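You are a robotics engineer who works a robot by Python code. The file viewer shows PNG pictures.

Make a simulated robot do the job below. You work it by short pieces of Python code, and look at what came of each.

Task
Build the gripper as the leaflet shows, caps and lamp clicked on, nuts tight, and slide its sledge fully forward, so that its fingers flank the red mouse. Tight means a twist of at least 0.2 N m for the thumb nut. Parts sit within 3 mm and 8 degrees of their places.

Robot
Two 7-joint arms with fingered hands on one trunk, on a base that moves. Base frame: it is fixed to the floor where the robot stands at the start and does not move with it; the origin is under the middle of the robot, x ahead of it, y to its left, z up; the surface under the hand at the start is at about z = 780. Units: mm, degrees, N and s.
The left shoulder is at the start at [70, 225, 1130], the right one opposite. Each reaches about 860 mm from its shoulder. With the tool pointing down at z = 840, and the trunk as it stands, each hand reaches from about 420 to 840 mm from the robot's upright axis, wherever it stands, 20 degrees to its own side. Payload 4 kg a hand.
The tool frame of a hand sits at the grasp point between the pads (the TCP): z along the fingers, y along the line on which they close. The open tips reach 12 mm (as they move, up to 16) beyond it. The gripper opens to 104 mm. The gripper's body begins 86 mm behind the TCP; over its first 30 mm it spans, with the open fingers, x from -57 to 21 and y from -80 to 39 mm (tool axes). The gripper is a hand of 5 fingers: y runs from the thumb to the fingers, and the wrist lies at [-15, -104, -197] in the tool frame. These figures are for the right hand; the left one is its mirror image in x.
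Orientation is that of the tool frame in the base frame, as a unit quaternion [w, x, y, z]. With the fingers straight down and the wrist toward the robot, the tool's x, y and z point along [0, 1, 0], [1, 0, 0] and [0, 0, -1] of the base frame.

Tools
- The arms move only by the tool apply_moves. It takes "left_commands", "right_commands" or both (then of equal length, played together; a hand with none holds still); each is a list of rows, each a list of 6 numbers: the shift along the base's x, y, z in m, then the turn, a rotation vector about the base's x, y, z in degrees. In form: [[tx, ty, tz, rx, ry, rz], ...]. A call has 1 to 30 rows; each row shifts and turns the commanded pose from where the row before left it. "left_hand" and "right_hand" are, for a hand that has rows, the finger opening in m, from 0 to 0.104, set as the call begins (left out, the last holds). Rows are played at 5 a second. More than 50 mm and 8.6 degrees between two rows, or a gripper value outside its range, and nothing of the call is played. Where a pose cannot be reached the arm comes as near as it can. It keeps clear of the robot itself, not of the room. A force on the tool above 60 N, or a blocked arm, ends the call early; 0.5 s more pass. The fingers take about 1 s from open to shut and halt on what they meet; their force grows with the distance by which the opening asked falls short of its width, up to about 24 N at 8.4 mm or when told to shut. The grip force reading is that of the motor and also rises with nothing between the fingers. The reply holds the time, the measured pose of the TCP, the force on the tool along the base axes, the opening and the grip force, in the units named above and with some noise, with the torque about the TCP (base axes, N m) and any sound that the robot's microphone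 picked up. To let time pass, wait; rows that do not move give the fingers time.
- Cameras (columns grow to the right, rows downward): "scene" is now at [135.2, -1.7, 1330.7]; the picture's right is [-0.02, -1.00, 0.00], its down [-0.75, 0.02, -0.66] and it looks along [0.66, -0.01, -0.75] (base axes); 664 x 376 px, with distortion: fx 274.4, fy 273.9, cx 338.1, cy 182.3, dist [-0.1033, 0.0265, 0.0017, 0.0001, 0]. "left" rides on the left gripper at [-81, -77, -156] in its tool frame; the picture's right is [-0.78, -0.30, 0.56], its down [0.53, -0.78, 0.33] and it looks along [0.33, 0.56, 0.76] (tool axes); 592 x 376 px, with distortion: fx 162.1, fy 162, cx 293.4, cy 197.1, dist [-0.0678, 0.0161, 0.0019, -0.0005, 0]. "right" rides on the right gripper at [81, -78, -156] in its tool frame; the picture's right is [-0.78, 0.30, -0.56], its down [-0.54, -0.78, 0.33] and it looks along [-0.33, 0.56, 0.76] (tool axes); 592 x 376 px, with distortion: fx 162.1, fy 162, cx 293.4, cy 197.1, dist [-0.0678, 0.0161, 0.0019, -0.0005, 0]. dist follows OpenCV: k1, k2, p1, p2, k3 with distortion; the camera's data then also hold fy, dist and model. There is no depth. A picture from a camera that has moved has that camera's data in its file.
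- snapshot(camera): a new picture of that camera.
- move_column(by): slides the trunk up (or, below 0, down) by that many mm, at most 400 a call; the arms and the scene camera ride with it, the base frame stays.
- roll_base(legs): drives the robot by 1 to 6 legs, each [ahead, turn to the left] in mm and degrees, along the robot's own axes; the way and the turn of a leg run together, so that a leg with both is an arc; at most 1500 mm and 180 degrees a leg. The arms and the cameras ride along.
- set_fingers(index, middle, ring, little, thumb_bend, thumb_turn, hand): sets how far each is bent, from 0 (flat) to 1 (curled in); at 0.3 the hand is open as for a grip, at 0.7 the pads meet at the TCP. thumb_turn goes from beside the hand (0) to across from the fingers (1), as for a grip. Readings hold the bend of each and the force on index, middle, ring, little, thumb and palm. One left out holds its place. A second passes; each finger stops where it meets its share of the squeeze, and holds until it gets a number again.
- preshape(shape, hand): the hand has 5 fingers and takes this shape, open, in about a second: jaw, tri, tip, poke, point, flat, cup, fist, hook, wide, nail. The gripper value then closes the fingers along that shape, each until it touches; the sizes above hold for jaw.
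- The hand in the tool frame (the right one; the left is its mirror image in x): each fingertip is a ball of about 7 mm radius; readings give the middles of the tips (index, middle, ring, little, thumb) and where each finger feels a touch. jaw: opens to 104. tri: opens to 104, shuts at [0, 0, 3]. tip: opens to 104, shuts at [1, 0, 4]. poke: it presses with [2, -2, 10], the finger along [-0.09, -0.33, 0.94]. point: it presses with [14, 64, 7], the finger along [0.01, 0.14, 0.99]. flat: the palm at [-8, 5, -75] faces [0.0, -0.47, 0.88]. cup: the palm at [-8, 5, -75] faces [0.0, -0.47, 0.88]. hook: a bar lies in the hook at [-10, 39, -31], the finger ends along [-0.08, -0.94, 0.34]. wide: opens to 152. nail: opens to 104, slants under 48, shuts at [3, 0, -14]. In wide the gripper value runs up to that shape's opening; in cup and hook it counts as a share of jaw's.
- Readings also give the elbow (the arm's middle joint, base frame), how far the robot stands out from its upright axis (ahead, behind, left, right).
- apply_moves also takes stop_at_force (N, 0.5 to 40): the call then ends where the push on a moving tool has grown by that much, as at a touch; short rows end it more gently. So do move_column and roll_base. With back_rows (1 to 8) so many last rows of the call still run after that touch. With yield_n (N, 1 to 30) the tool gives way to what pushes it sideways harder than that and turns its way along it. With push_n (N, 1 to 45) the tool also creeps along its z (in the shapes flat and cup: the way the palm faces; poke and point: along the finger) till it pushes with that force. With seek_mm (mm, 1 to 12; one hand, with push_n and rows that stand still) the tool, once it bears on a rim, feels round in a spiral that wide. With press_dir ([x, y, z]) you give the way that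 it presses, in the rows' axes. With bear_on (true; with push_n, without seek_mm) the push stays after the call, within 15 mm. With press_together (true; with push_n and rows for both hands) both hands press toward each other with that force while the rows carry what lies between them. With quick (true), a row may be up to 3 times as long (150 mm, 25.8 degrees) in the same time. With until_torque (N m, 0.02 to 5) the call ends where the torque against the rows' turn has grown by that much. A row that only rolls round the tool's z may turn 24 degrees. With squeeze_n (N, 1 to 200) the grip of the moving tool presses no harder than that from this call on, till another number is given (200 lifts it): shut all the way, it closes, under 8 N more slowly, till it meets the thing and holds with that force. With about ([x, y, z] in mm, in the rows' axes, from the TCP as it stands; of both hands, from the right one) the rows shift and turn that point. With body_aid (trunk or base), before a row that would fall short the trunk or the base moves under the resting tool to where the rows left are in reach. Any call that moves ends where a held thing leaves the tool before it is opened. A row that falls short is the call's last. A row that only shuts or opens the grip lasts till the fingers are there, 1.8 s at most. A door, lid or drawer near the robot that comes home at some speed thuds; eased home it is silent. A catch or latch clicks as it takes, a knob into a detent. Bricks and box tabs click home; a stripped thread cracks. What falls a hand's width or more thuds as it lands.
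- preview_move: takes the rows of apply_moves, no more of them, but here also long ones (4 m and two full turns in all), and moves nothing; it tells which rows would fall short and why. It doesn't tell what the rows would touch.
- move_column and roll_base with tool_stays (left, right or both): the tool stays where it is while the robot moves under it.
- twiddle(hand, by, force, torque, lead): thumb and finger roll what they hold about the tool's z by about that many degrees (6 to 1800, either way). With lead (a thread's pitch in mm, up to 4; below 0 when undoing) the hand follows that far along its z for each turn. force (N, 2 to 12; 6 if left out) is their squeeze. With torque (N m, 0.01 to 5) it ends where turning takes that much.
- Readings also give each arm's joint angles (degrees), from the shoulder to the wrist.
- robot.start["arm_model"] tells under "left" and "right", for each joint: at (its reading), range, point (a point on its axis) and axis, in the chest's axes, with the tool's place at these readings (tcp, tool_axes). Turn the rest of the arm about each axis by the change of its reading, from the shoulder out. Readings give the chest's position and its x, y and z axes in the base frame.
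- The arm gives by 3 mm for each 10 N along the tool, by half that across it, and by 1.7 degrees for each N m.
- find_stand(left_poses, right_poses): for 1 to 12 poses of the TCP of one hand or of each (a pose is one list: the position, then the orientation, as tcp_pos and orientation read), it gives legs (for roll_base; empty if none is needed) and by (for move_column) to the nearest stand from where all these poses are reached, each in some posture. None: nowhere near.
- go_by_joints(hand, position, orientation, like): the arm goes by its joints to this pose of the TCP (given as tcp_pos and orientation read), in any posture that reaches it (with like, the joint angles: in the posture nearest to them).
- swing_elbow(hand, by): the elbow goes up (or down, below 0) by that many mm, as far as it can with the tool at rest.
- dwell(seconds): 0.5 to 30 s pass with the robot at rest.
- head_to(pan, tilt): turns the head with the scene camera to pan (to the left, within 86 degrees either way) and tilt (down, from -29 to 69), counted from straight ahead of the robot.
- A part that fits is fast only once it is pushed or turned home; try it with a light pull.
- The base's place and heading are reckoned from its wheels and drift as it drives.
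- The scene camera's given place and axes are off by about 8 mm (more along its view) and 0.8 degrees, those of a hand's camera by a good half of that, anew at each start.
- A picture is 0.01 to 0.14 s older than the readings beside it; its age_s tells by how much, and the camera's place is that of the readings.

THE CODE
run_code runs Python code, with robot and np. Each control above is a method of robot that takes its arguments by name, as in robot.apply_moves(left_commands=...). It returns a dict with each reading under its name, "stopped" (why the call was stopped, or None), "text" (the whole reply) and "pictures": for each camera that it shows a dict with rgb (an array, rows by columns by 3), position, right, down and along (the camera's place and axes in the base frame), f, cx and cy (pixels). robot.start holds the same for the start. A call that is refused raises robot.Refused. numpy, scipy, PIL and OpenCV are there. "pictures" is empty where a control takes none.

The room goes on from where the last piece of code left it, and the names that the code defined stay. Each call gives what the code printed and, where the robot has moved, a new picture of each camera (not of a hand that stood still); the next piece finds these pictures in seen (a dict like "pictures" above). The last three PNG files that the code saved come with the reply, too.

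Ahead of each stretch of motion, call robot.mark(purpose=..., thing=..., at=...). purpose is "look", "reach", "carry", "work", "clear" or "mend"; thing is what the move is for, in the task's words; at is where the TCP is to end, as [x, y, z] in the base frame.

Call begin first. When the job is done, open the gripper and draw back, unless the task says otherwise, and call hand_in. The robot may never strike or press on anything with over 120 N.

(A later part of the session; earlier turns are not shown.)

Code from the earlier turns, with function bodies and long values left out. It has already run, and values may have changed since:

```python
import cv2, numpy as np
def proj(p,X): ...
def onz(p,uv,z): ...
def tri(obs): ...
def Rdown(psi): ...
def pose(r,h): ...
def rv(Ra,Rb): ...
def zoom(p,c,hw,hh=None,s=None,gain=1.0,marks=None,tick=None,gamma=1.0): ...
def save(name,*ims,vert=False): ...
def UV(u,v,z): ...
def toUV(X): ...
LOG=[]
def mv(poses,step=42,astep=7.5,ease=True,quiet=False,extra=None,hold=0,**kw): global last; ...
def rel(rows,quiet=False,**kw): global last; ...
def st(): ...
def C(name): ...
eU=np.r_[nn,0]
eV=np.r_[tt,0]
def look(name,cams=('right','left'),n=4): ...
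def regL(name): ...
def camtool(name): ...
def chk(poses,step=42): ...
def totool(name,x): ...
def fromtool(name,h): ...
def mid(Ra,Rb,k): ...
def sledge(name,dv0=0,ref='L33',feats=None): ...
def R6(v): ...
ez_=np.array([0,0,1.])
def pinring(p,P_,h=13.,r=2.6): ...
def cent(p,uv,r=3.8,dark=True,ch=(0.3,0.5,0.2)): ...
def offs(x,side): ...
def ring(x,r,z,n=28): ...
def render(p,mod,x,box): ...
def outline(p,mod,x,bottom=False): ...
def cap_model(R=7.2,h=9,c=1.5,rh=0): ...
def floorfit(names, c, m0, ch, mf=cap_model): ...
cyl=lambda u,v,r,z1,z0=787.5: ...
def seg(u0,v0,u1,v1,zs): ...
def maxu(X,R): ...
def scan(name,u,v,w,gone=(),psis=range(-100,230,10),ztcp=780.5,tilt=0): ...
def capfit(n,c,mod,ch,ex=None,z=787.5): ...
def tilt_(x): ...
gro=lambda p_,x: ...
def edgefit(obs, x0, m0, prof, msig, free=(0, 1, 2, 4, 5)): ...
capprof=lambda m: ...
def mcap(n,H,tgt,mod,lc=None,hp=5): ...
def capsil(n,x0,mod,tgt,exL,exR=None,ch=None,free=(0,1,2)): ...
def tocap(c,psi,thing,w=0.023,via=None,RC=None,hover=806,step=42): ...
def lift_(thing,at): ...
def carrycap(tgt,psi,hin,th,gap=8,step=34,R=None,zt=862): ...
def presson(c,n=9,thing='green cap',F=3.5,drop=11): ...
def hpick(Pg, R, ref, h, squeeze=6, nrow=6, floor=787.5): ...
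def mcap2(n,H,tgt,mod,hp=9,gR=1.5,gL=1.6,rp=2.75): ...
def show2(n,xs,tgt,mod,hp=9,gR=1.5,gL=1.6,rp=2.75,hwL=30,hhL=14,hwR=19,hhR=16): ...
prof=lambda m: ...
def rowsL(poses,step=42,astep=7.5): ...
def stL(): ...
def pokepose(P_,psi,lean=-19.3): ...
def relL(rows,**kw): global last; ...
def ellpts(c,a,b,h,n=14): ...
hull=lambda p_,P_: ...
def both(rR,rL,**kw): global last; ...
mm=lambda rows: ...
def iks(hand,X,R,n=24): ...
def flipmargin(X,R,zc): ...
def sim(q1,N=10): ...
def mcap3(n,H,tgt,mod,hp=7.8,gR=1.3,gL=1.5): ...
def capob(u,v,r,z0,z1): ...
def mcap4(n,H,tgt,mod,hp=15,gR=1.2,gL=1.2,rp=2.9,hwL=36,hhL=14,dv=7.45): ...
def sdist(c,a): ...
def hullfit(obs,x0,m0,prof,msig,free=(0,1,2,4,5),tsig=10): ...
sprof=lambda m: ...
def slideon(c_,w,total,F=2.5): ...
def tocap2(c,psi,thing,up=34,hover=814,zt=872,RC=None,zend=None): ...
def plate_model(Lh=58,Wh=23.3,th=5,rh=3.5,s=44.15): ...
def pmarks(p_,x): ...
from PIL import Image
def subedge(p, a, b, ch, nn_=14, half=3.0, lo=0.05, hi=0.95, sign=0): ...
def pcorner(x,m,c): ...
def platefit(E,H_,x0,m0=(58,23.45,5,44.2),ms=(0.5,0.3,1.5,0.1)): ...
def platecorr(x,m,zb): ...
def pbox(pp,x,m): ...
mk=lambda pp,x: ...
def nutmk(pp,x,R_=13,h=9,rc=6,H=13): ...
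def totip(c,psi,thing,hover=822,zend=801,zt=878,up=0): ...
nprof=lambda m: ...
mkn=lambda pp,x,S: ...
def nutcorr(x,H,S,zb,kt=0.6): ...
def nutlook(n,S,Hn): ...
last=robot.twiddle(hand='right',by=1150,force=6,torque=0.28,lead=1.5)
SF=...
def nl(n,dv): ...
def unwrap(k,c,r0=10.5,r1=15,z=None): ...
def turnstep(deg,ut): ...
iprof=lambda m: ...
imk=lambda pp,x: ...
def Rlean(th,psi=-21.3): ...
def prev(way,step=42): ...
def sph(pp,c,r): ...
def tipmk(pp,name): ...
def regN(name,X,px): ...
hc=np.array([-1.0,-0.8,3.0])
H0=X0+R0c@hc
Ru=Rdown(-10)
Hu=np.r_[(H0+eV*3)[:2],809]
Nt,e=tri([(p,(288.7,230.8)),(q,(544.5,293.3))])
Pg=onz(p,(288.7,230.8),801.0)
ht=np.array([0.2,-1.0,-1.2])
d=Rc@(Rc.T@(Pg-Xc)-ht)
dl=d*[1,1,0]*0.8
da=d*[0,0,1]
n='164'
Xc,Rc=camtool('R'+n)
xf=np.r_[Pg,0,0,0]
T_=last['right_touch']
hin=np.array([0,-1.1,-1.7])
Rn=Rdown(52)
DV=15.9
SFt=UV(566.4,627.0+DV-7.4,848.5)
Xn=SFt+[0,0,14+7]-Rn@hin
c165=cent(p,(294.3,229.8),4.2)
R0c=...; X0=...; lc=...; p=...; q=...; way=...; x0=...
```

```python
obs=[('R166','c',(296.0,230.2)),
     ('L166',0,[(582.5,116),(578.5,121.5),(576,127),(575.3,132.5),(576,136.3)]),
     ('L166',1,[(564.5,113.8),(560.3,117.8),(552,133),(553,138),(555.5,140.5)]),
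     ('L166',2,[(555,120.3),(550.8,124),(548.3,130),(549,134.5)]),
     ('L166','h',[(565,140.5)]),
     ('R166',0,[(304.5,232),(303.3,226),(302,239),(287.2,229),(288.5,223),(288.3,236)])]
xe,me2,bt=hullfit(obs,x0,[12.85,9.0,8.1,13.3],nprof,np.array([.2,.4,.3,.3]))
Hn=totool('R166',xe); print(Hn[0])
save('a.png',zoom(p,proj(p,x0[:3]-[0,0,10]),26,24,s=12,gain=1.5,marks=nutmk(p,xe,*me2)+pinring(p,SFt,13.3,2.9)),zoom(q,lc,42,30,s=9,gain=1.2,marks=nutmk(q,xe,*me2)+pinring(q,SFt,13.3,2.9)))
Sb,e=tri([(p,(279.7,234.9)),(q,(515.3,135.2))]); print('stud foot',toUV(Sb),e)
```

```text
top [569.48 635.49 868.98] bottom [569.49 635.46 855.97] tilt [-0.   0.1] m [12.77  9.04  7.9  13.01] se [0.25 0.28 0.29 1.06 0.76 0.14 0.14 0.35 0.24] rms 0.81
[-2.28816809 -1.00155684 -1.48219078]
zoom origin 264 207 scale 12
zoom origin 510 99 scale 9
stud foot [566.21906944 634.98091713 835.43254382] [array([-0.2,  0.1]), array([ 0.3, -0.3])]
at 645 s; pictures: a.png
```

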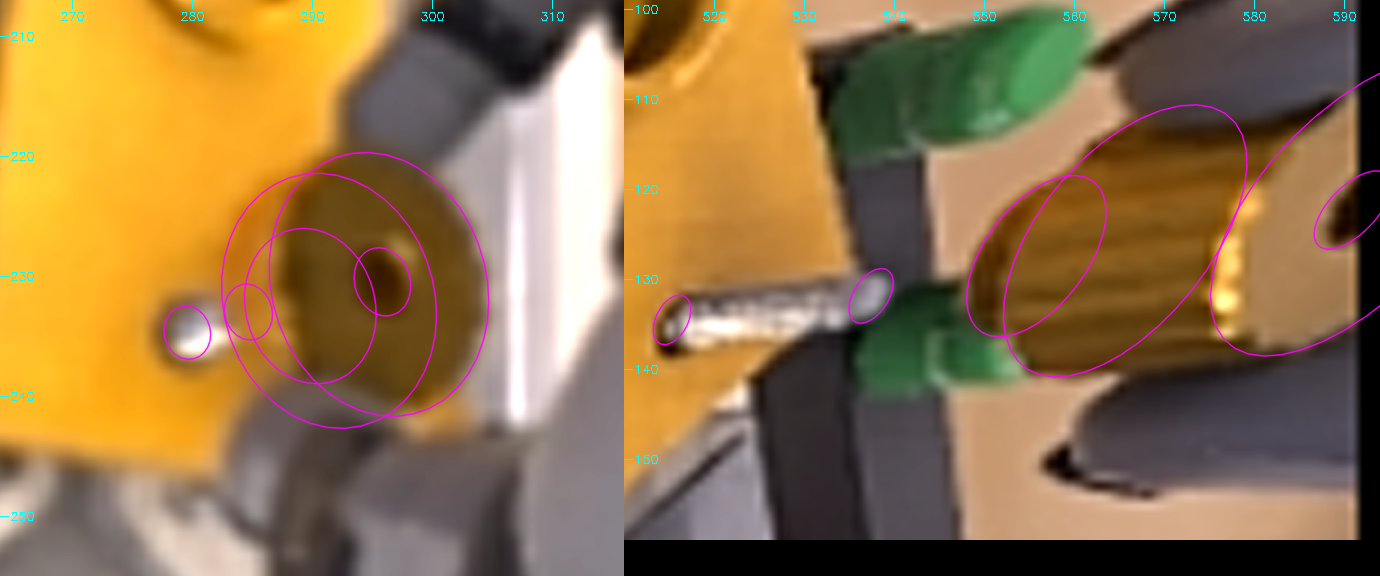

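```python
d=-eU*3.0-eV*0.15-ez_*5.0
rel([R6(d*[a,a,b]) for a,b in ((0.4,0.25),(0.35,0.3),(0.2,0.28),(0.05,0.17))],squeeze_n=4.5,stop_at_force=2.0)
p,q=nl('167',DV)
x0=fromtool('R167',Hn); print(toUV(x0[:3]),proj(p,x0[:3]),cent(p,proj(p,x0[:3]),4.0))
save('a.png',zoom(p,proj(p,x0[:3]-[0,0,10]),26,24,s=16,gain=1.3,marks=nutmk(p,x0,*me2)+pinring(p,SFt,13.3,2.9)))
lc=proj(q,x0[:3]-[0,0,10])
save('b.png',zoom(q,lc,42,30,s=9,gain=1.2,marks=nutmk(q,x0,*me2)+pinring(q,SFt,13.3,2.9)),zoom(q,lc,42,30,s=9,gain=1.2))
```

```text
t 646.1 stop: None | X [758.4 387.8 864.1] uv [565.7 636.8] psi 51.6 z [-0.001  0.004] F [-0.6, 0.2, -0.1] T [0.01, 0.02, 0.0] w 23.4 g 4.5
   tips [-0.7, 18.4, 4.2] [-0.1, -18.8, 3.0] ff [4.1, 0.1, 0.0, 0.0, 4.0, 0.1] q [82.7, 20.0, -88.7, 88.7, 73.8, -52.6, 15.9] el [553.3, 25.0, 1070.6]
   >> right_touch: [[-0.2, 13.7, 3.8], -, -, -, [-1.6, -12.3, 2.4]]
reg L167 n 41 inl 34 med 0.10 d [ 0.09 -0.26 -0.07  0.09 -0.05  0.14]
reg R167 n 6 inl 6 med 0.09 d [-1.07 -0.06 -0.24 -0.01  0.05  0.03]
   err [0.03 0.06 0.08 0.12 0.13 0.09]
   knobfoot score 0.97 du 0.59 dv 15.78
cam tool [564.82 636.77 862.23] sledge [ 0.59184411 15.77675184]
[566.72293342 635.14017784 863.70444071] [295.84787699 230.4293485 ] [295.41524263 229.73740058]
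zoom origin 265 208 scale 16
zoom origin 506 101 scale 9
zoom origin 506 101 scale 9
at 646 s; pictures: scene, right, a.png, b.png
```

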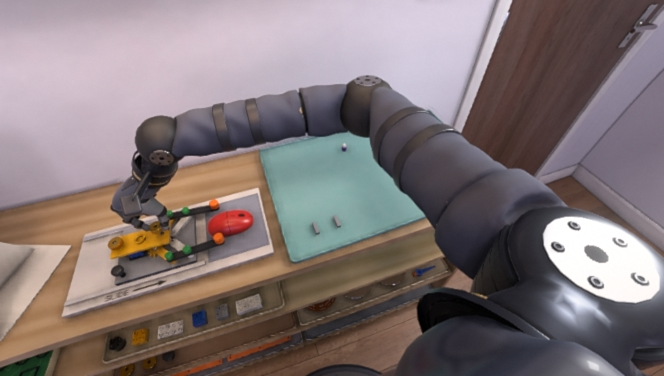

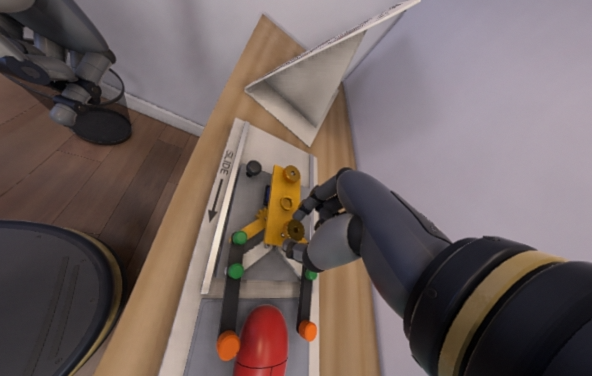

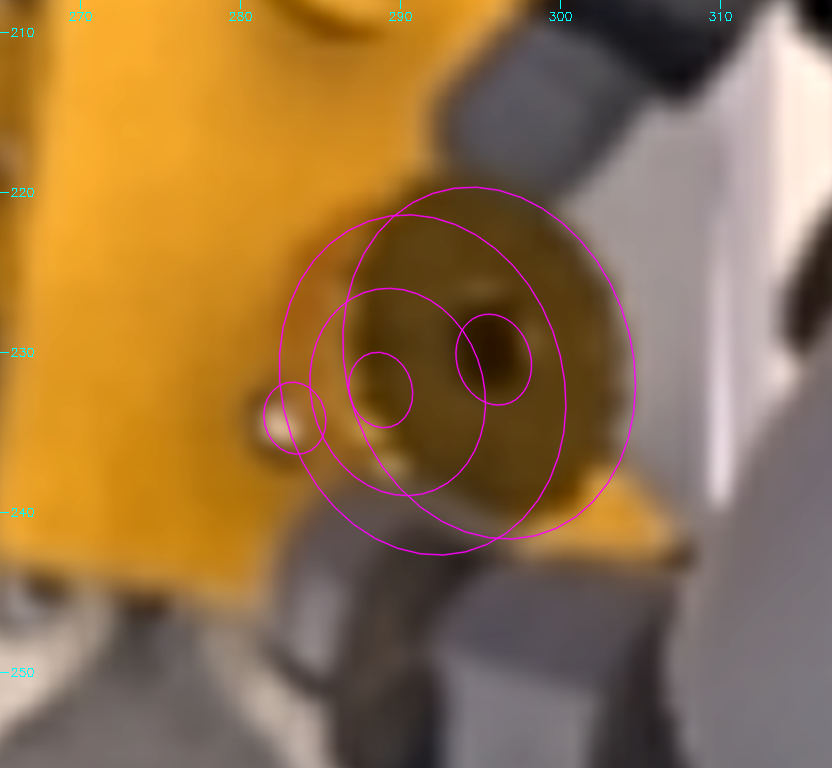

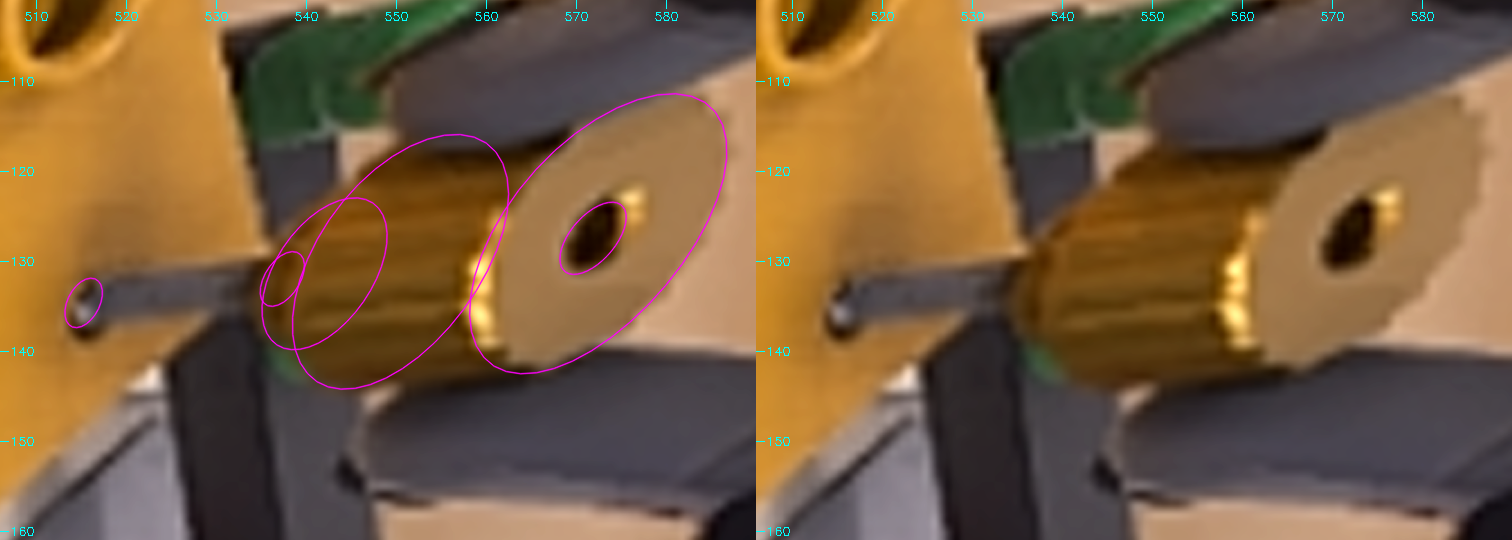

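```python
Xa=pose(last,'right')[0].copy()
rel([R6(-1.0*ez_)]+[R6(-1.5*ez_)]*5+[R6(-1.0*ez_)]*4,stop_at_force=1.8)
print('moved',pose(last,'right')[0]-Xa)
p,q=nl('168',DV)
x0=np.r_[SFt[:2],854.5,0,0,0]; Xc,Rc=camtool('R168'); print('nut in tool',Rc.T@(x0[:3]-Xc))
save('a.png',zoom(p,proj(p,x0[:3]-[0,0,10]),26,24,s=16,gain=1.3,marks=nutmk(p,x0,*me2)+pinring(p,SFt,13.3,2.9)))
lc=proj(q,x0[:3]-[0,0,8])
save('b.png',zoom(q,lc,42,30,s=9,gain=1.2,marks=nutmk(q,x0,*me2)+pinring(q,SFt,13.3,2.9)),zoom(q,lc,42,30,s=9,gain=1.2))
```

```text
t 648.6 stop: stopped in row 10 (right hand): the force on the tool changed by as much as was asked; the commanded pose now lies on the row's line, as far along as the tool got | X [758.6 387.2 853.1] uv [566.1 636.3] psi 51.6 z [-0.001  0.004] F [-0.2, 0.2, 0.5] T [0.03, -0.03, 0.01] w 23.8 g 4.1
   tips [0.4, 18.5, 4.2] [-0.1, -18.8, 3.0] ff [4.2, 0.0, 0.0, 0.0, 4.3, 0.0] q [81.6, 19.9, -89.0, 88.3, 72.8, -51.8, 15.9] el [553.8, 24.3, 1062.7]
   >> right_touch: [[0.0, 14.4, 4.2], -, -, -, [-2.0, -13.8, 2.1]]
   >> stopped in row 10 (right hand): the force on the tool changed by as much as was asked; the commanded pose now lies on the row's line, as far along as the tool got
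moved [  0.2  -0.6 -11. ]
reg L168 n 41 inl 36 med 0.09 d [ 0.03 -0.3  -0.04  0.08 -0.05  0.13]
reg R168 n 8 inl 8 med 0.11 d [ 1.03 -0.94 -0.38 -0.05 -0.04 -0.01]
   err [0.26 0.41 0.05 0.04 0.07 0.06 0.15 0.22]
   knobfoot score 0.97 du 0.64 dv 15.78
cam tool [564.82 636.91 851.35] sledge [ 0.63842938 15.77722713]
nut in tool [-1.90736631 -0.87484196 -3.15704284]
zoom origin 266 207 scale 16
zoom origin 492 102 scale 9
zoom origin 492 102 scale 9
at 649 s; pictures: scene, right, a.png, b.png
```

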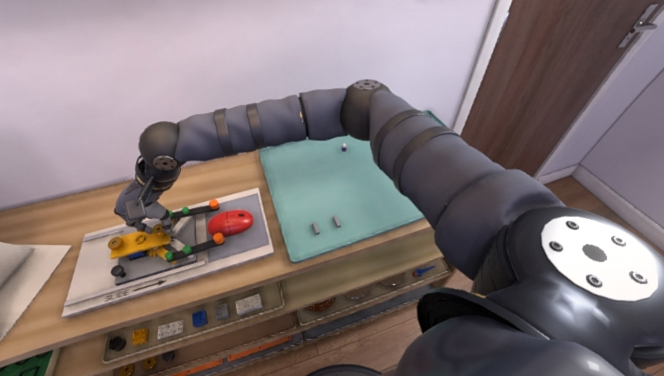

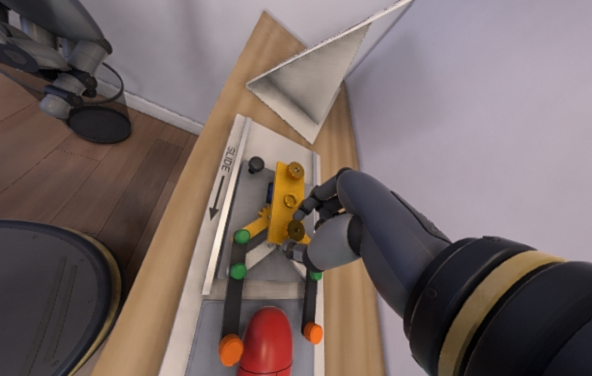

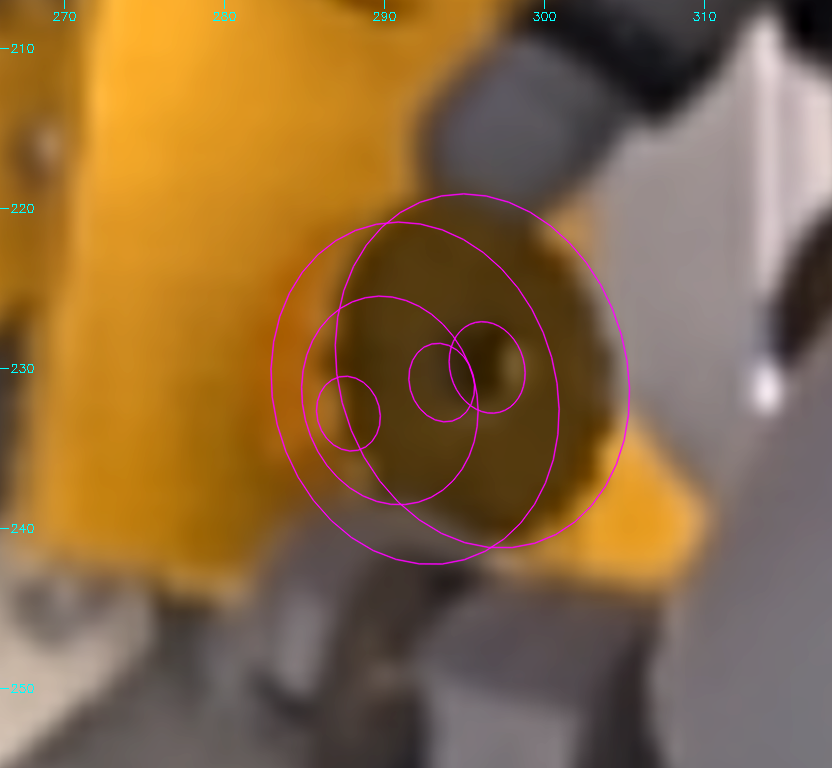

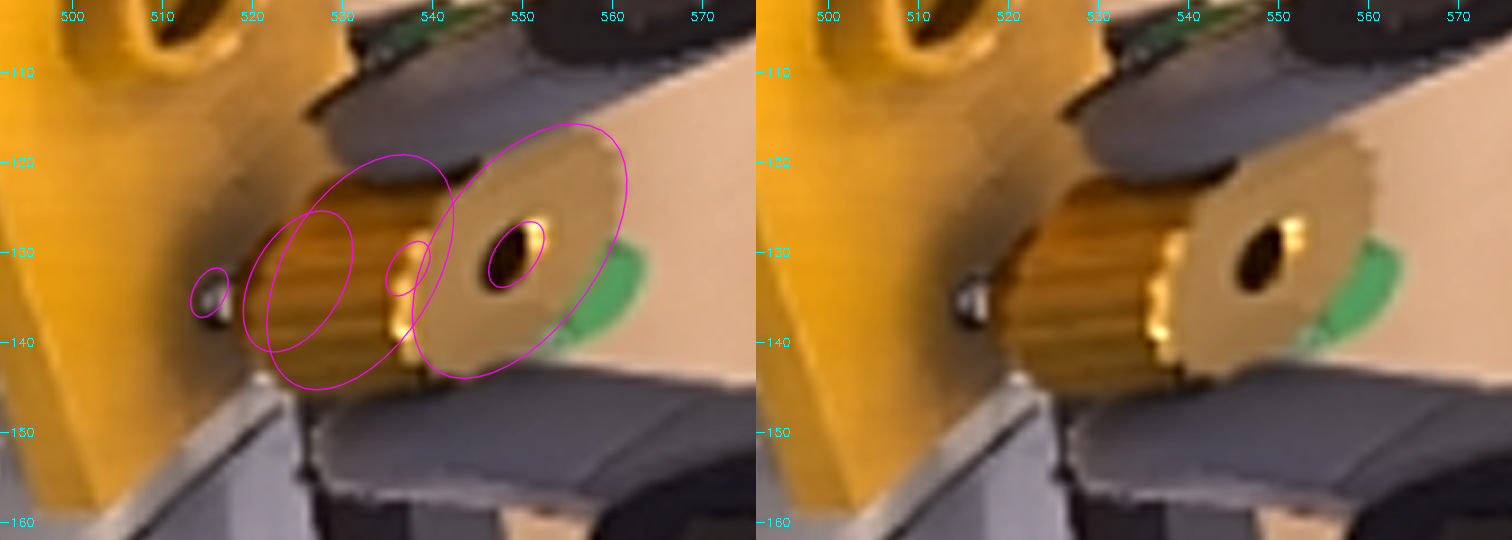

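```python
d=Rc@np.array([-1.5,0,-1.7])
robot.mark(purpose='work',thing='thumb nut',at=[float(v) for v in pose(last,'right')[0]+d-[0,0,4.5]])
rel([[0]*6,[0]*6,R6(d*0.5),R6(d*0.5)],right_hand=0.030,squeeze_n=200)
last=robot.twiddle(hand='right',by=1200,force=6,lead=1.25); LOG.append(last); st()
p,q=nl('169',DV)
x0=np.r_[SFt[:2],849.5,0,0,0]; Xc,Rc=camtool('R169'); print('nut in tool',Rc.T@(x0[:3]-Xc))
save('a.png',zoom(p,proj(p,x0[:3]-[0,0,6]),26,24,s=16,gain=1.3,marks=nutmk(p,x0,*me2)+pinring(p,SFt,13.3,2.9)))
lc=proj(q,x0[:3]-[0,0,4])
save('b.png',zoom(q,lc,42,30,s=9,gain=1.2,marks=nutmk(q,x0,*me2)+pinring(q,SFt,13.3,2.9)),zoom(q,lc,42,30,s=9,gain=1.2))
```

```text
t 650.3 stop: None | X [758.5 387.3 853.2] uv [566.  636.4] psi 51.7 z [-0.001  0.003] F [-0.5, 0.3, -0.4] T [-0.01, 0.01, 0.0] w 28.9 g 0.1
   tips [0.3, 21.2, 4.1] [-1.5, -22.1, 3.2] ff [0.1, 0.1, 0.0, 0.0, 0.0, 0.0] q [81.7, 19.9, -88.9, 88.1, 73.1, -51.9, 15.5] el [553.8, 24.3, 1062.7]
t 732.5 stop: it turns too hard, or the strokes slip, at about 0.20 N m | X [751.4 400.6 845.8] uv [554.6 646.2] psi 17.5 z [0.006 0.015] F [0.8, -0.6, 1.1] T [0.0, 0.05, 0.03] w 36.0 g 0.1
   tips [-0.1, 25.4, 4.6] [-0.2, -25.3, 3.2] ff [0.0, 0.0, 0.0, 0.1, 0.0, 0.1] q [78.2, 14.5, -87.7, 94.6, 45.8, -70.8, 63.8] el [559.9, 55.7, 1041.6]
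   >> fingers rolled: 1181.0
   >> strokes: 30
reg L169 n 41 inl 36 med 0.12 d [-0.24  0.15 -0.19  0.07 -0.05  0.14]
reg R169 n 6 inl 6 med 0.10 d [-0.28 -0.74  0.03 -0.04  0.01  0.03]
   err [0.13 0.12 0.05 0.08 0.07 0.21]
cam tool [554.46 645.4  844.39] sledge None
nut in tool [-15.12566728   3.12948929  -5.29707327]
zoom origin 278 209 scale 16
zoom origin 490 102 scale 9
zoom origin 490 102 scale 9
at 732 s; pictures: scene, right, a.png, b.png
```

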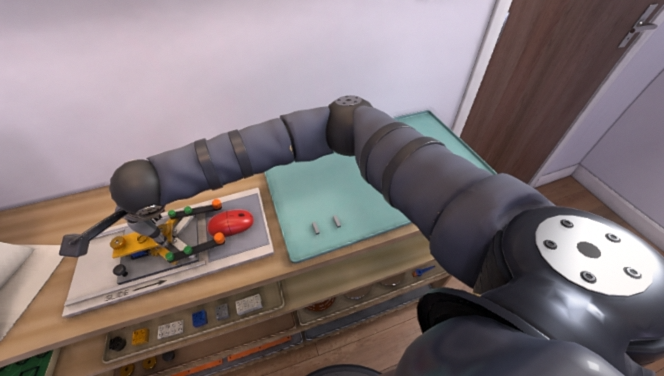

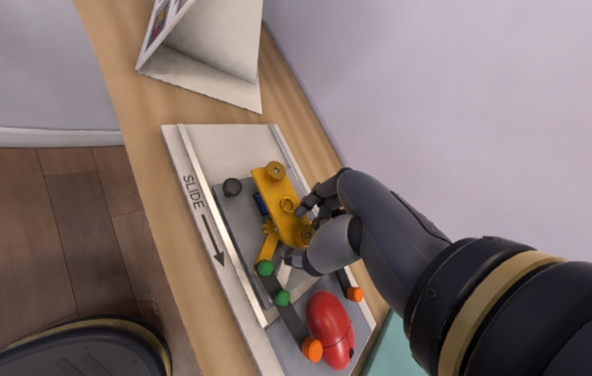

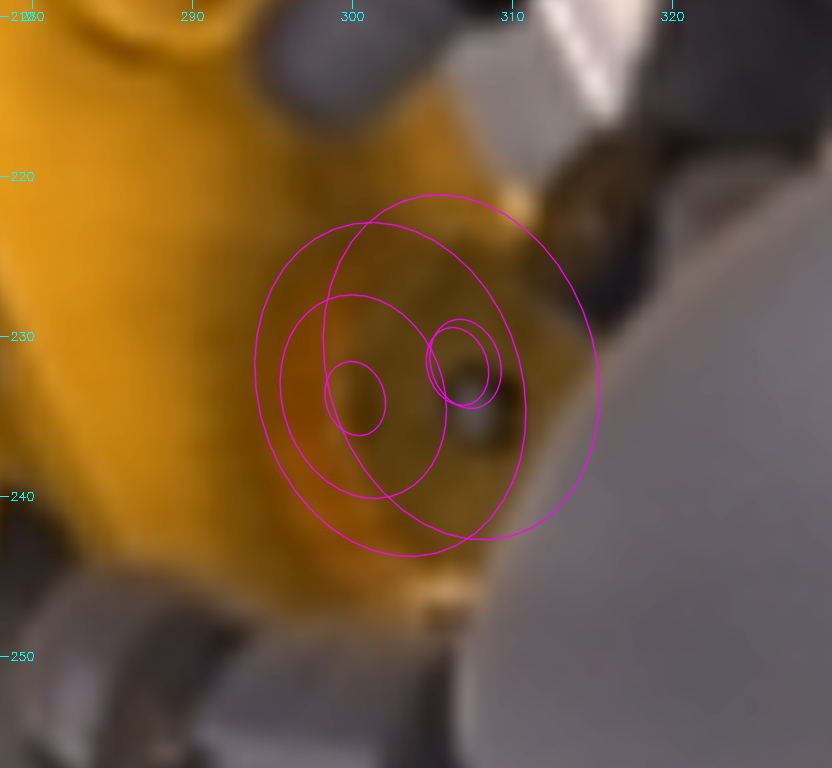

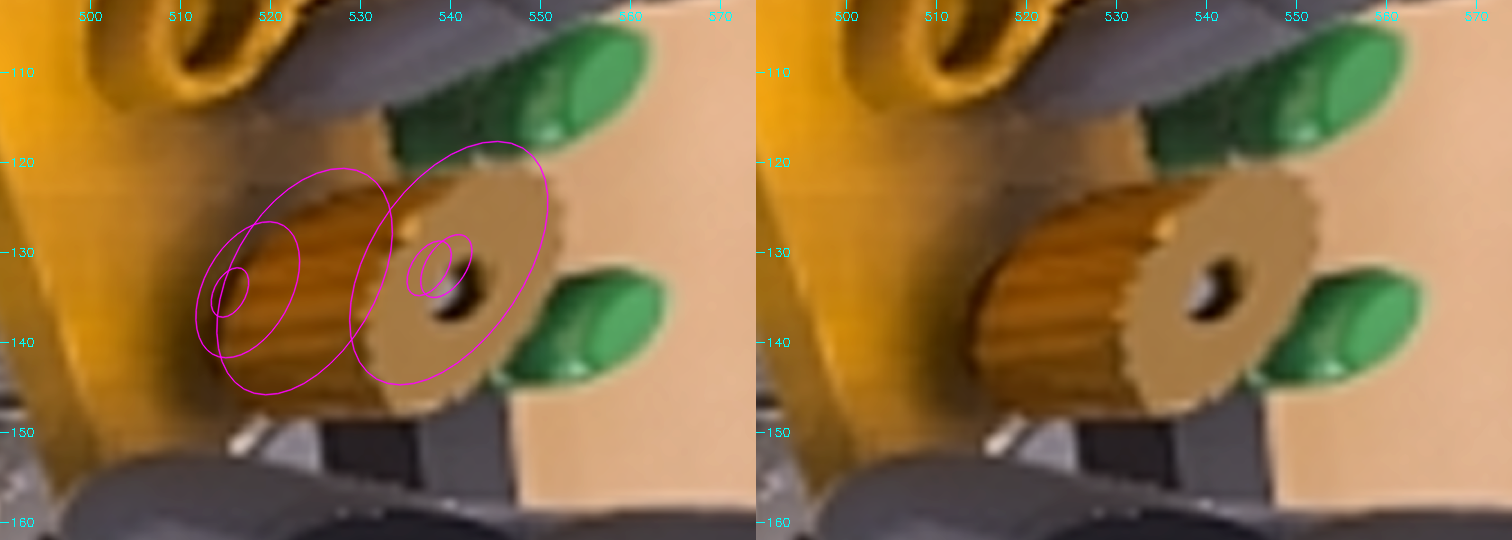

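```python
print(sledge('L169',12.8,feats={k:SF[k] for k in ('knobfoot','knob')}))
NF,e=tri([(p,(307.7,234.3)),(q,(541.0,134.2))]); print(toUV(NF),e)
Image.fromarray(q['rgb'][:290,380:]).resize((848,1160),Image.LANCZOS).save('c.png')
NF=UV(566.3,toUV(NF)[1],849.6); DV=12.8
Xc,Rc=camtool('R169'); Xr,Rr=pose(last,'right')
Rn=Rdown(57); Xn=np.r_[NF[:2],848.6]-Rn@np.array([0.2,-1.2,0])
d=Xn-Xc; w=rv(Rc,Rn); print(d@eU,d@eV,d[2],w); d[:2]*=0.92
ks=[0,0.1,0.28,0.3,0.2,0.08,0.04,0,0]; kw=np.array([0,1,3,6,8,8,7,4.5,2]); kw/=kw.sum(); kz=[0.6,0.6,0.2,0,0,-0.1,-0.15,-0.1,-0.05]
rows=[[d[0]*a,d[1]*a,d[2]*c,*(w*b)] for a,b,c in zip(ks,kw,kz)]
robot.mark(purpose='reach',thing='thumb nut',at=[float(v) for v in Xr+d])
rel(rows+[[0]*6],stop_at_force=4)
p,q=nl('170',DV)
x0=np.r_[NF,0,0,0]; Xc,Rc=camtool('R170'); print('nut in tool',Rc.T@(x0[:3]-Xc))
save('a.png',zoom(p,proj(p,x0[:3]-[0,0,3]),30,30,s=12,gain=1.3,marks=nutmk(p,x0,*me2)+tipmk(p,'R170')))
lc=proj(q,x0[:3]-[0,0,4])
save('b.png',zoom(q,lc,42,36,s=9,gain=1.2,marks=nutmk(q,x0,*me2)+tipmk(q,'R170')),zoom(q,lc,42,36,s=9,gain=1.2))
```

```text
knobfoot score 0.96 du 0.66 dv 12.08
   knob score 0.79 du -1.03 dv 12.66
[ 0.65868278 12.08370251]
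[564.94159182 632.82603349 850.50554196] [array([ 0.1, -0.2]), array([-0.3,  0.2])]
12.278564192505662 -11.436301912602866 4.21295212684754 [-1.0086938  -0.04206894 39.40332564]
t 734.8 stop: None | X [757.3 385.  849.2] uv [565.7 633.8] psi 57.0 z [-0.007 -0.002] F [0.2, -0.5, -0.9] T [0.0, 0.0, -0.01] w 35.9 g 0.1
   tips [-0.1, 25.4, 4.6] [-0.2, -25.3, 3.2] ff [0.0, 0.0, 0.0, 0.0, 0.0, 0.0] q [79.1, 19.7, -86.0, 86.1, 76.6, -53.0, 5.8] el [551.7, 29.4, 1052.9]
reg L170 n 40 inl 37 med 0.11 d [-1.88  0.02  0.85  0.04 -0.07  0.07]
reg R170 n 6 inl 6 med 0.08 d [-0.9  -0.48 -0.28 -0.03  0.04  0.03]
   err [0.11 0.04 0.08 0.05 0.07 0.15]
   knobfoot score 0.97 du 0.61 dv 12.32
cam tool [565.18 635.33 847.06] sledge [ 0.60925873 12.31948953]
nut in tool [-1.58982632 -2.24606426 -2.52898674]
zoom origin 264 201 scale 12
zoom origin 491 99 scale 9
zoom origin 491 99 scale 9
at 735 s; pictures: scene, right, c.png, a.png, b.png
```

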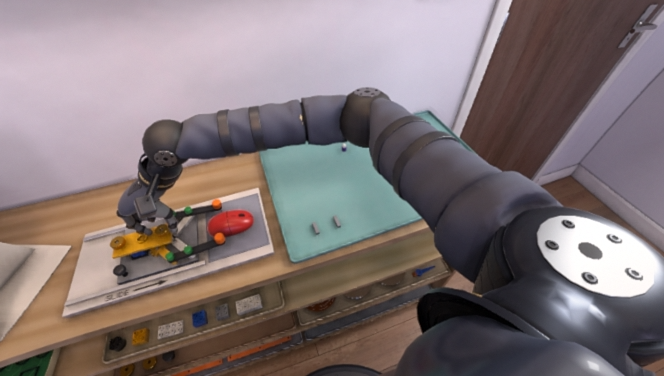

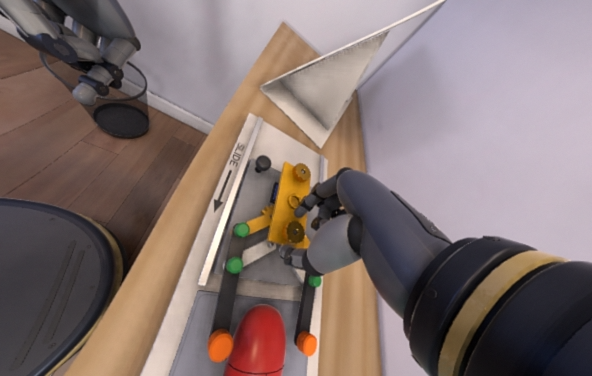

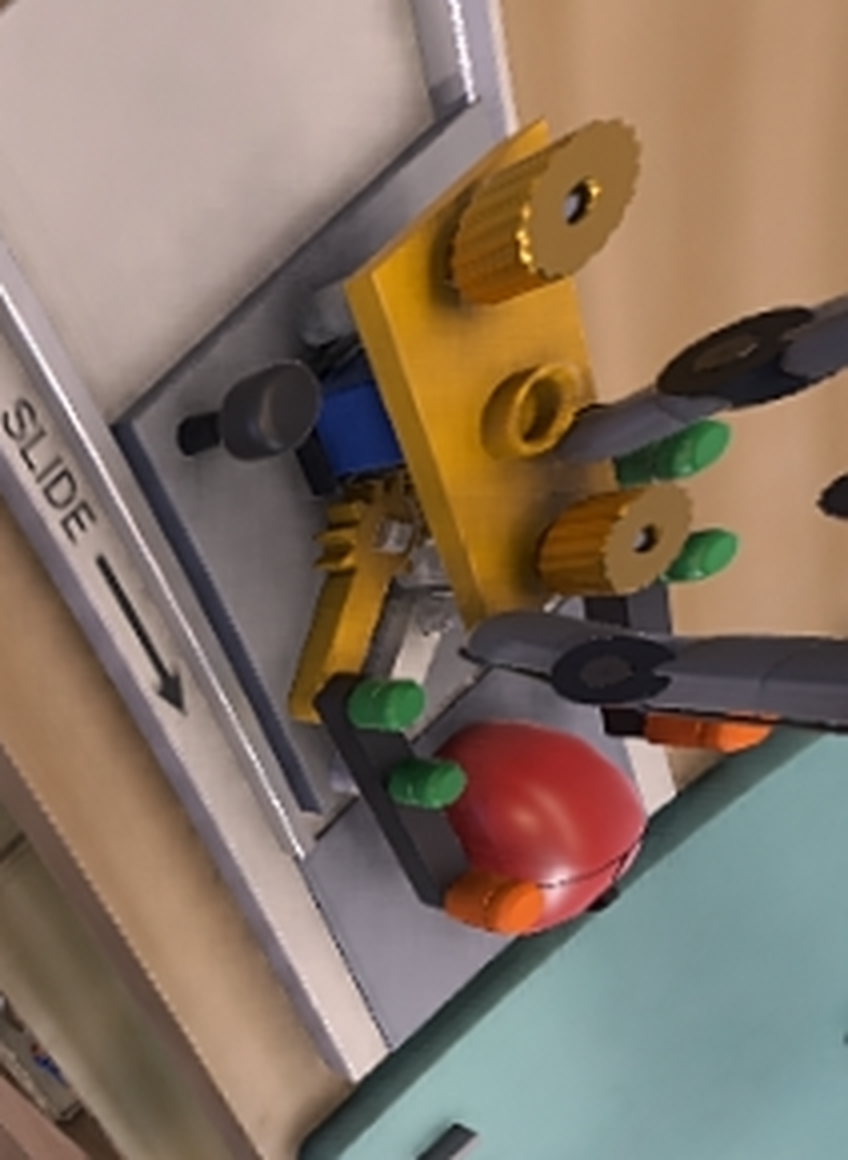

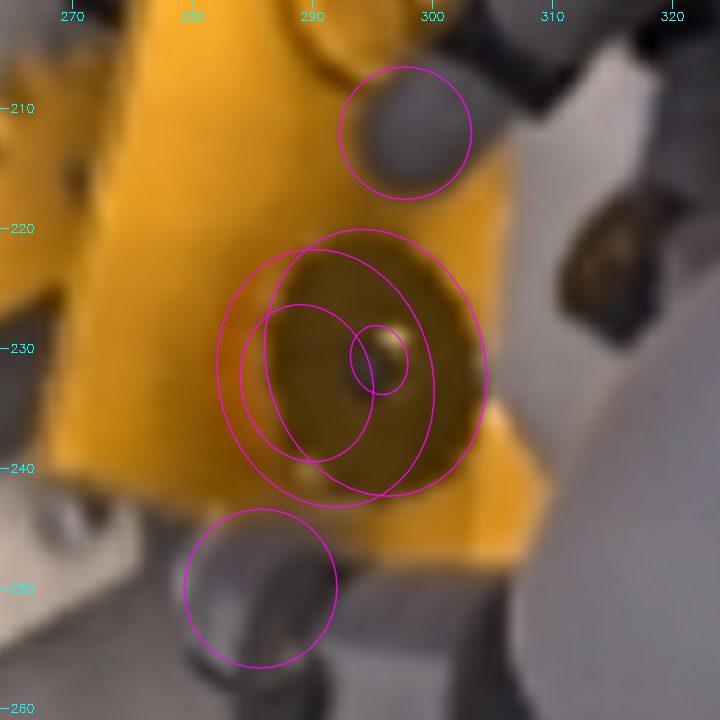

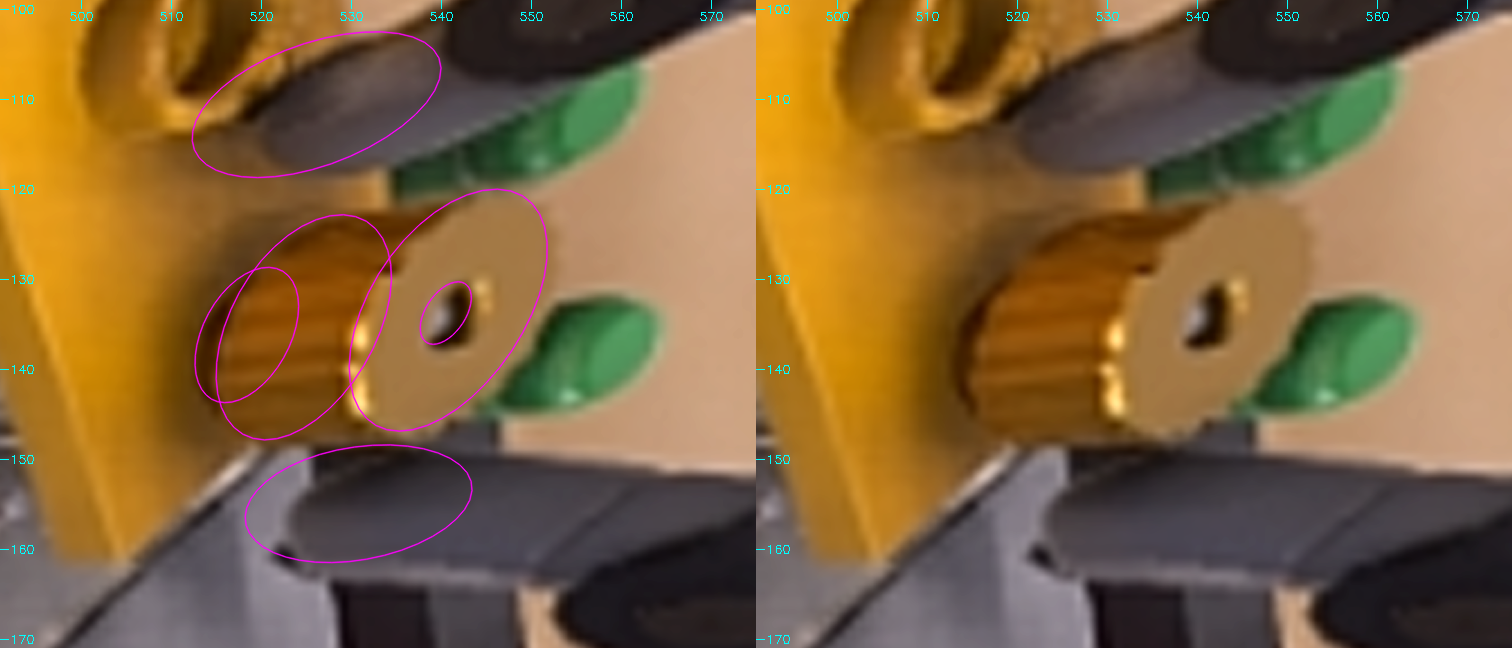

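```python
d=Rc@np.array([-1.1,-0.9,0.0])
robot.mark(purpose='work',thing='thumb nut',at=[float(v) for v in pose(last,'right')[0]+d])
rel([R6(d*0.5),R6(d*0.5),[0]*6,[0]*6],right_hand=0.0,squeeze_n=200)
rel([[0]*6]*2)
NF=UV(566.3,632.3,849.8); names=['L170']
look('171_0',('left',),n=2); names.append('L171_0'); Tz=0; Ts=[]
for i,dg in enumerate((8,4,4,4,4)):
    Tz=turnstep(dg,max(0.06,0.32-Tz)); Ts.append(Tz); look('171_%d'%(i+1),('left',),n=2); names.append('L171_%d'%(i+1))
    if last['stopped'] or Tz>0.26 or (len(Ts)>2 and Tz<max(Ts)-0.04): break
ims=[]
for k in names:
    regL(k); im=cv2.resize(unwrap(k,NF),None,fx=2,fy=3,interpolation=cv2.INTER_CUBIC); im=np.clip(im*1.2,0,255).astype(np.uint8)
    for a in range(0,360,20): cv2.line(im,(a*4,0),(a*4,10),(0,255,255),1); cv2.putText(im,str(a),(a*4+2,22),0,0.4,(0,255,255),1)
    ims.append(im)
save('a.png',*ims,vert=True)
save('b.png',*[zoom(C(k),(534,134),22,22,s=5,gain=1.3) for k in names])
```

```text
t 736.9 stop: None | X [757.3 385.2 849.1] uv [565.6 634. ] psi 56.9 z [-0.007 -0.002] F [-0.7, 0.0, -0.1] T [-0.01, 0.01, -0.02] w 19.8 g 10.7
   tips [0.6, 16.5, 3.6] [0.0, -20.2, 2.9] ff [10.3, 0.0, 0.0, 0.1, 10.5, 0.0] q [79.1, 19.7, -86.0, 86.1, 76.5, -53.0, 5.9] el [551.7, 29.4, 1052.9]
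   >> right_touch: [[-0.3, 12.3, 3.6], -, -, -, [0.0, -15.5, 2.6]]
t 737.5 stop: None | X [757.2 385.2 849.1] uv [565.6 633.9] psi 56.9 z [-0.007 -0.002] F [-0.6, 0.4, -1.0] T [0.01, 0.03, 0.04] w 19.8 g 10.5
   tips [0.6, 16.5, 3.6] [0.0, -20.2, 2.9] ff [10.2, 0.0, 0.0, 0.0, 10.7, 0.0] q [79.1, 19.7, -86.0, 86.1, 76.5, -53.1, 5.8] el [551.7, 29.4, 1052.9]
   >> right_touch: [[0.2, 12.3, 3.8], -, -, -, [-0.3, -14.8, 3.4]]
psi 49.0 [565.3 634.  848.8] T [-0.03, -0.01, 0.09] F [-2.6, 2.1, -0.3] ff 21.6 21.0 tips [-0.5, 14.7, 4.5] [-1.1, -19.3, 2.9] None
psi 45.2 [565.2 633.8 848.8] T [0.02, 0.02, 0.13] F [-3.6, 2.5, -1.3] ff 23.3 22.9 tips [1.0, 16.1, 4.3] [-2.1, -19.3, 2.5] None
psi 41.6 [566.2 635.4 849.5] T [0.04, -0.03, 0.14] F [-0.5, 3.3, -0.3] ff 25.2 22.3 tips [1.0, 16.1, 4.3] [-2.1, -19.3, 2.5] None
psi 37.5 [566.4 635.6 849.5] T [0.01, -0.03, 0.14] F [-1.8, 2.5, 0.4] ff 24.2 22.8 tips [1.0, 16.1, 4.3] [-2.1, -19.3, 2.5] None
psi 33.3 [566.6 635.5 849.6] T [0.02, -0.02, 0.2] F [-0.9, 3.0, -0.2] ff 24.6 21.9 tips [1.0, 16.1, 4.3] [-0.4, -18.5, 3.7] None
reg L170 n 40 inl 37 med 0.11 d [-1.88  0.02  0.85  0.04 -0.07  0.07]
reg L171_0 n 41 inl 37 med 0.12 d [-1.85 -0.04  0.83  0.04 -0.07  0.06]
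reg L171_1 n 41 inl 36 med 0.13 d [-1.87 -0.05  0.87  0.04 -0.06  0.06]
reg L171_2 n 40 inl 37 med 0.13 d [-1.85 -0.06  0.83  0.04 -0.07  0.07]
reg L171_3 n 41 inl 34 med 0.13 d [-0.59 -0.44  0.14 -0.07 -0.15  0.18]
reg L171_4 n 41 inl 37 med 0.11 d [-0.54 -0.38  0.12 -0.08 -0.13  0.18]
reg L171_5 n 41 inl 37 med 0.10 d [-0.35 -0.49  0.15 -0.08 -0.11  0.15]
zoom origin 512 112 scale 5
zoom origin 512 112 scale 5
zoom origin 512 112 scale 5
zoom origin 512 112 scale 5
zoom origin 512 112 scale 5
zoom origin 512 112 scale 5
zoom origin 512 112 scale 5
at 741 s; pictures: scene, right, a.png, b.png
```

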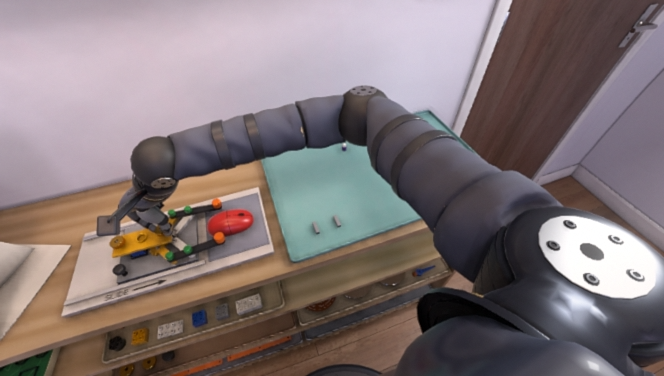

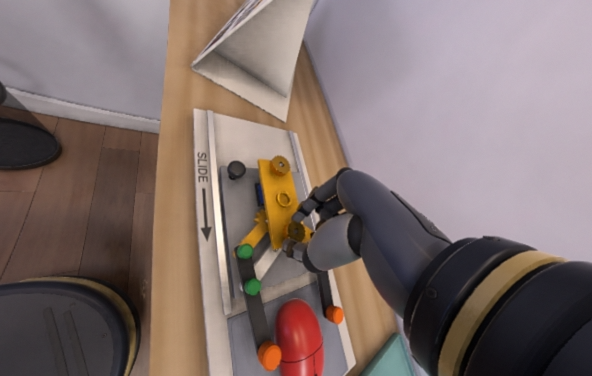

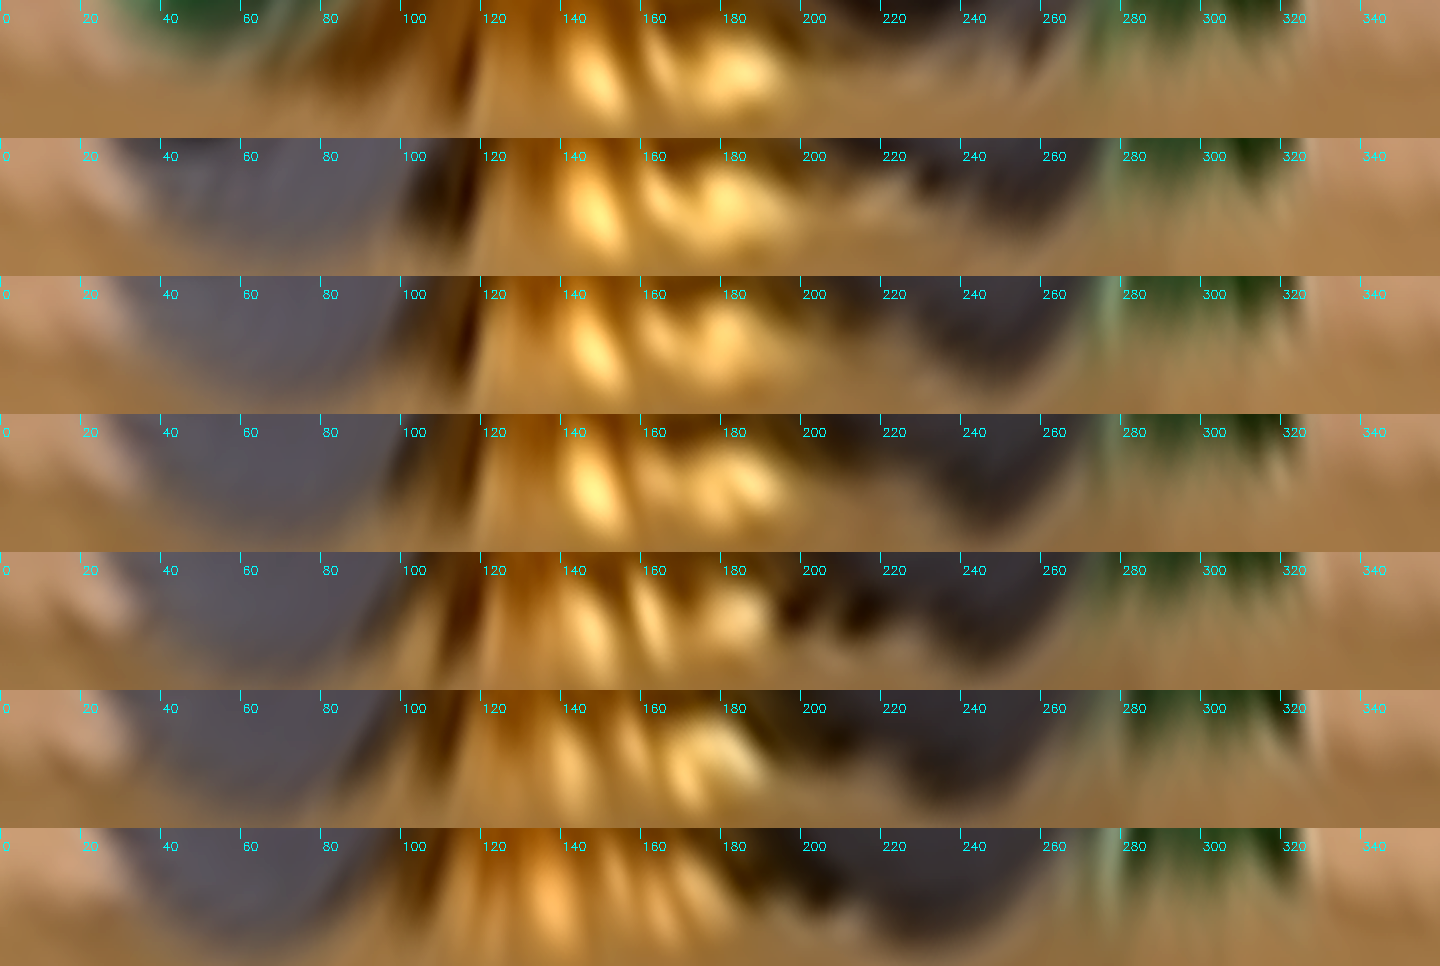

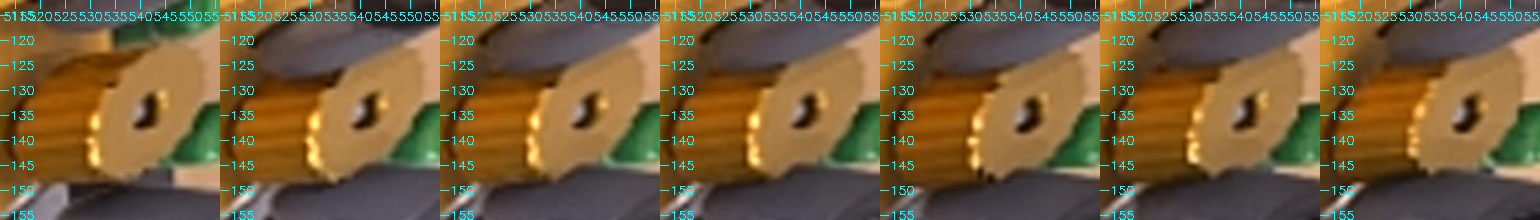

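```python
names=['L171_5']; Ts=[Tz]
for i,dg in enumerate((4,4,4)):
    Tz=turnstep(dg,max(0.06,0.32-Tz)); Ts.append(Tz); look('172_%d'%(i+1),('left',),n=2); names.append('L172_%d'%(i+1))
    if last['stopped'] or Tz>0.26 or Tz<max(Ts)-0.05: break
def phases(names,c):
    ims=[]
    for k in names:
        regL(k); im=cv2.resize(unwrap(k,c),None,fx=2,fy=3,interpolation=cv2.INTER_CUBIC); im=np.clip(im*1.2,0,255).astype(np.uint8)
        for a in range(0,360,20): cv2.line(im,(a*4,0),(a*4,10),(0,255,255),1); cv2.putText(im,str(a),(a*4+2,22),0,0.4,(0,255,255),1)
        ims.append(im)
    save('a.png',*ims,vert=True)
phases(names,NF)
p,q=nl('172',DV); Xc,Rc=camtool('R172'); print('nut in tool',Rc.T@(NF-Xc),last['right_touch'])
save('b.png',zoom(p,proj(p,NF-[0,0,3]),30,30,s=10,gain=1.3,marks=nutmk(p,np.r_[NF,0,0,0],*me2)+tipmk(p,'R172')),zoom(q,(534,134),30,30,s=10,gain=1.2,marks=nutmk(q,np.r_[NF,0,0,0],*me2)))
```

```text
psi 29.5 [567.  634.  849.4] T [0.02, 0.0, 0.21] F [-1.4, 3.7, 0.5] ff 24.5 22.5 tips [1.0, 16.1, 4.3] [-0.4, -18.5, 3.7] None
psi 25.7 [567.1 634.  849.3] T [0.02, -0.01, 0.24] F [-1.9, 4.1, 0.0] ff 25.1 22.4 tips [1.0, 16.1, 4.3] [-0.4, -18.5, 3.7] None
psi 21.2 [566.5 637.9 851.1] T [0.01, 0.01, -0.04] F [-0.5, 4.9, 3.0] ff 0.0 6.2 tips [0.2, 15.4, 3.3] [5.5, -2.9, 1.3] stopped in row 2 (right hand): the held thing left the tool; the commanded pose is now the measured one
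reg L171_5 n 41 inl 37 med 0.10 d [-0.35 -0.49  0.15 -0.08 -0.11  0.15]
reg L172_1 n 40 inl 36 med 0.13 d [-0.29 -0.47  0.12 -0.08 -0.1   0.14]
reg L172_2 n 41 inl 36 med 0.13 d [-0.38 -0.42  0.18 -0.08 -0.11  0.16]
reg L172_3 n 45 inl 41 med 0.11 d [-0.46 -1.38 -0.13  0.03  0.05 -0.01]
reg L172 n 45 inl 40 med 0.12 d [-0.48 -1.52 -0.06  0.03  0.05 -0.01]
reg R172 n 6 inl 6 med 0.10 d [-0.47  0.24 -0.04  0.01  0.02  0.04]
   err [0.09 0.1  0.06 0.08 0.14 0.17]
cam tool [566.38 635.28 848.77] sledge None
nut in tool [-2.14059051 -2.06888924 -1.03826529] [None, None, None, None, [-0.7, -7.0, 3.1]]
zoom origin 264 202 scale 10
zoom origin 504 104 scale 10
at 745 s; pictures: scene, right, a.png, b.png
```

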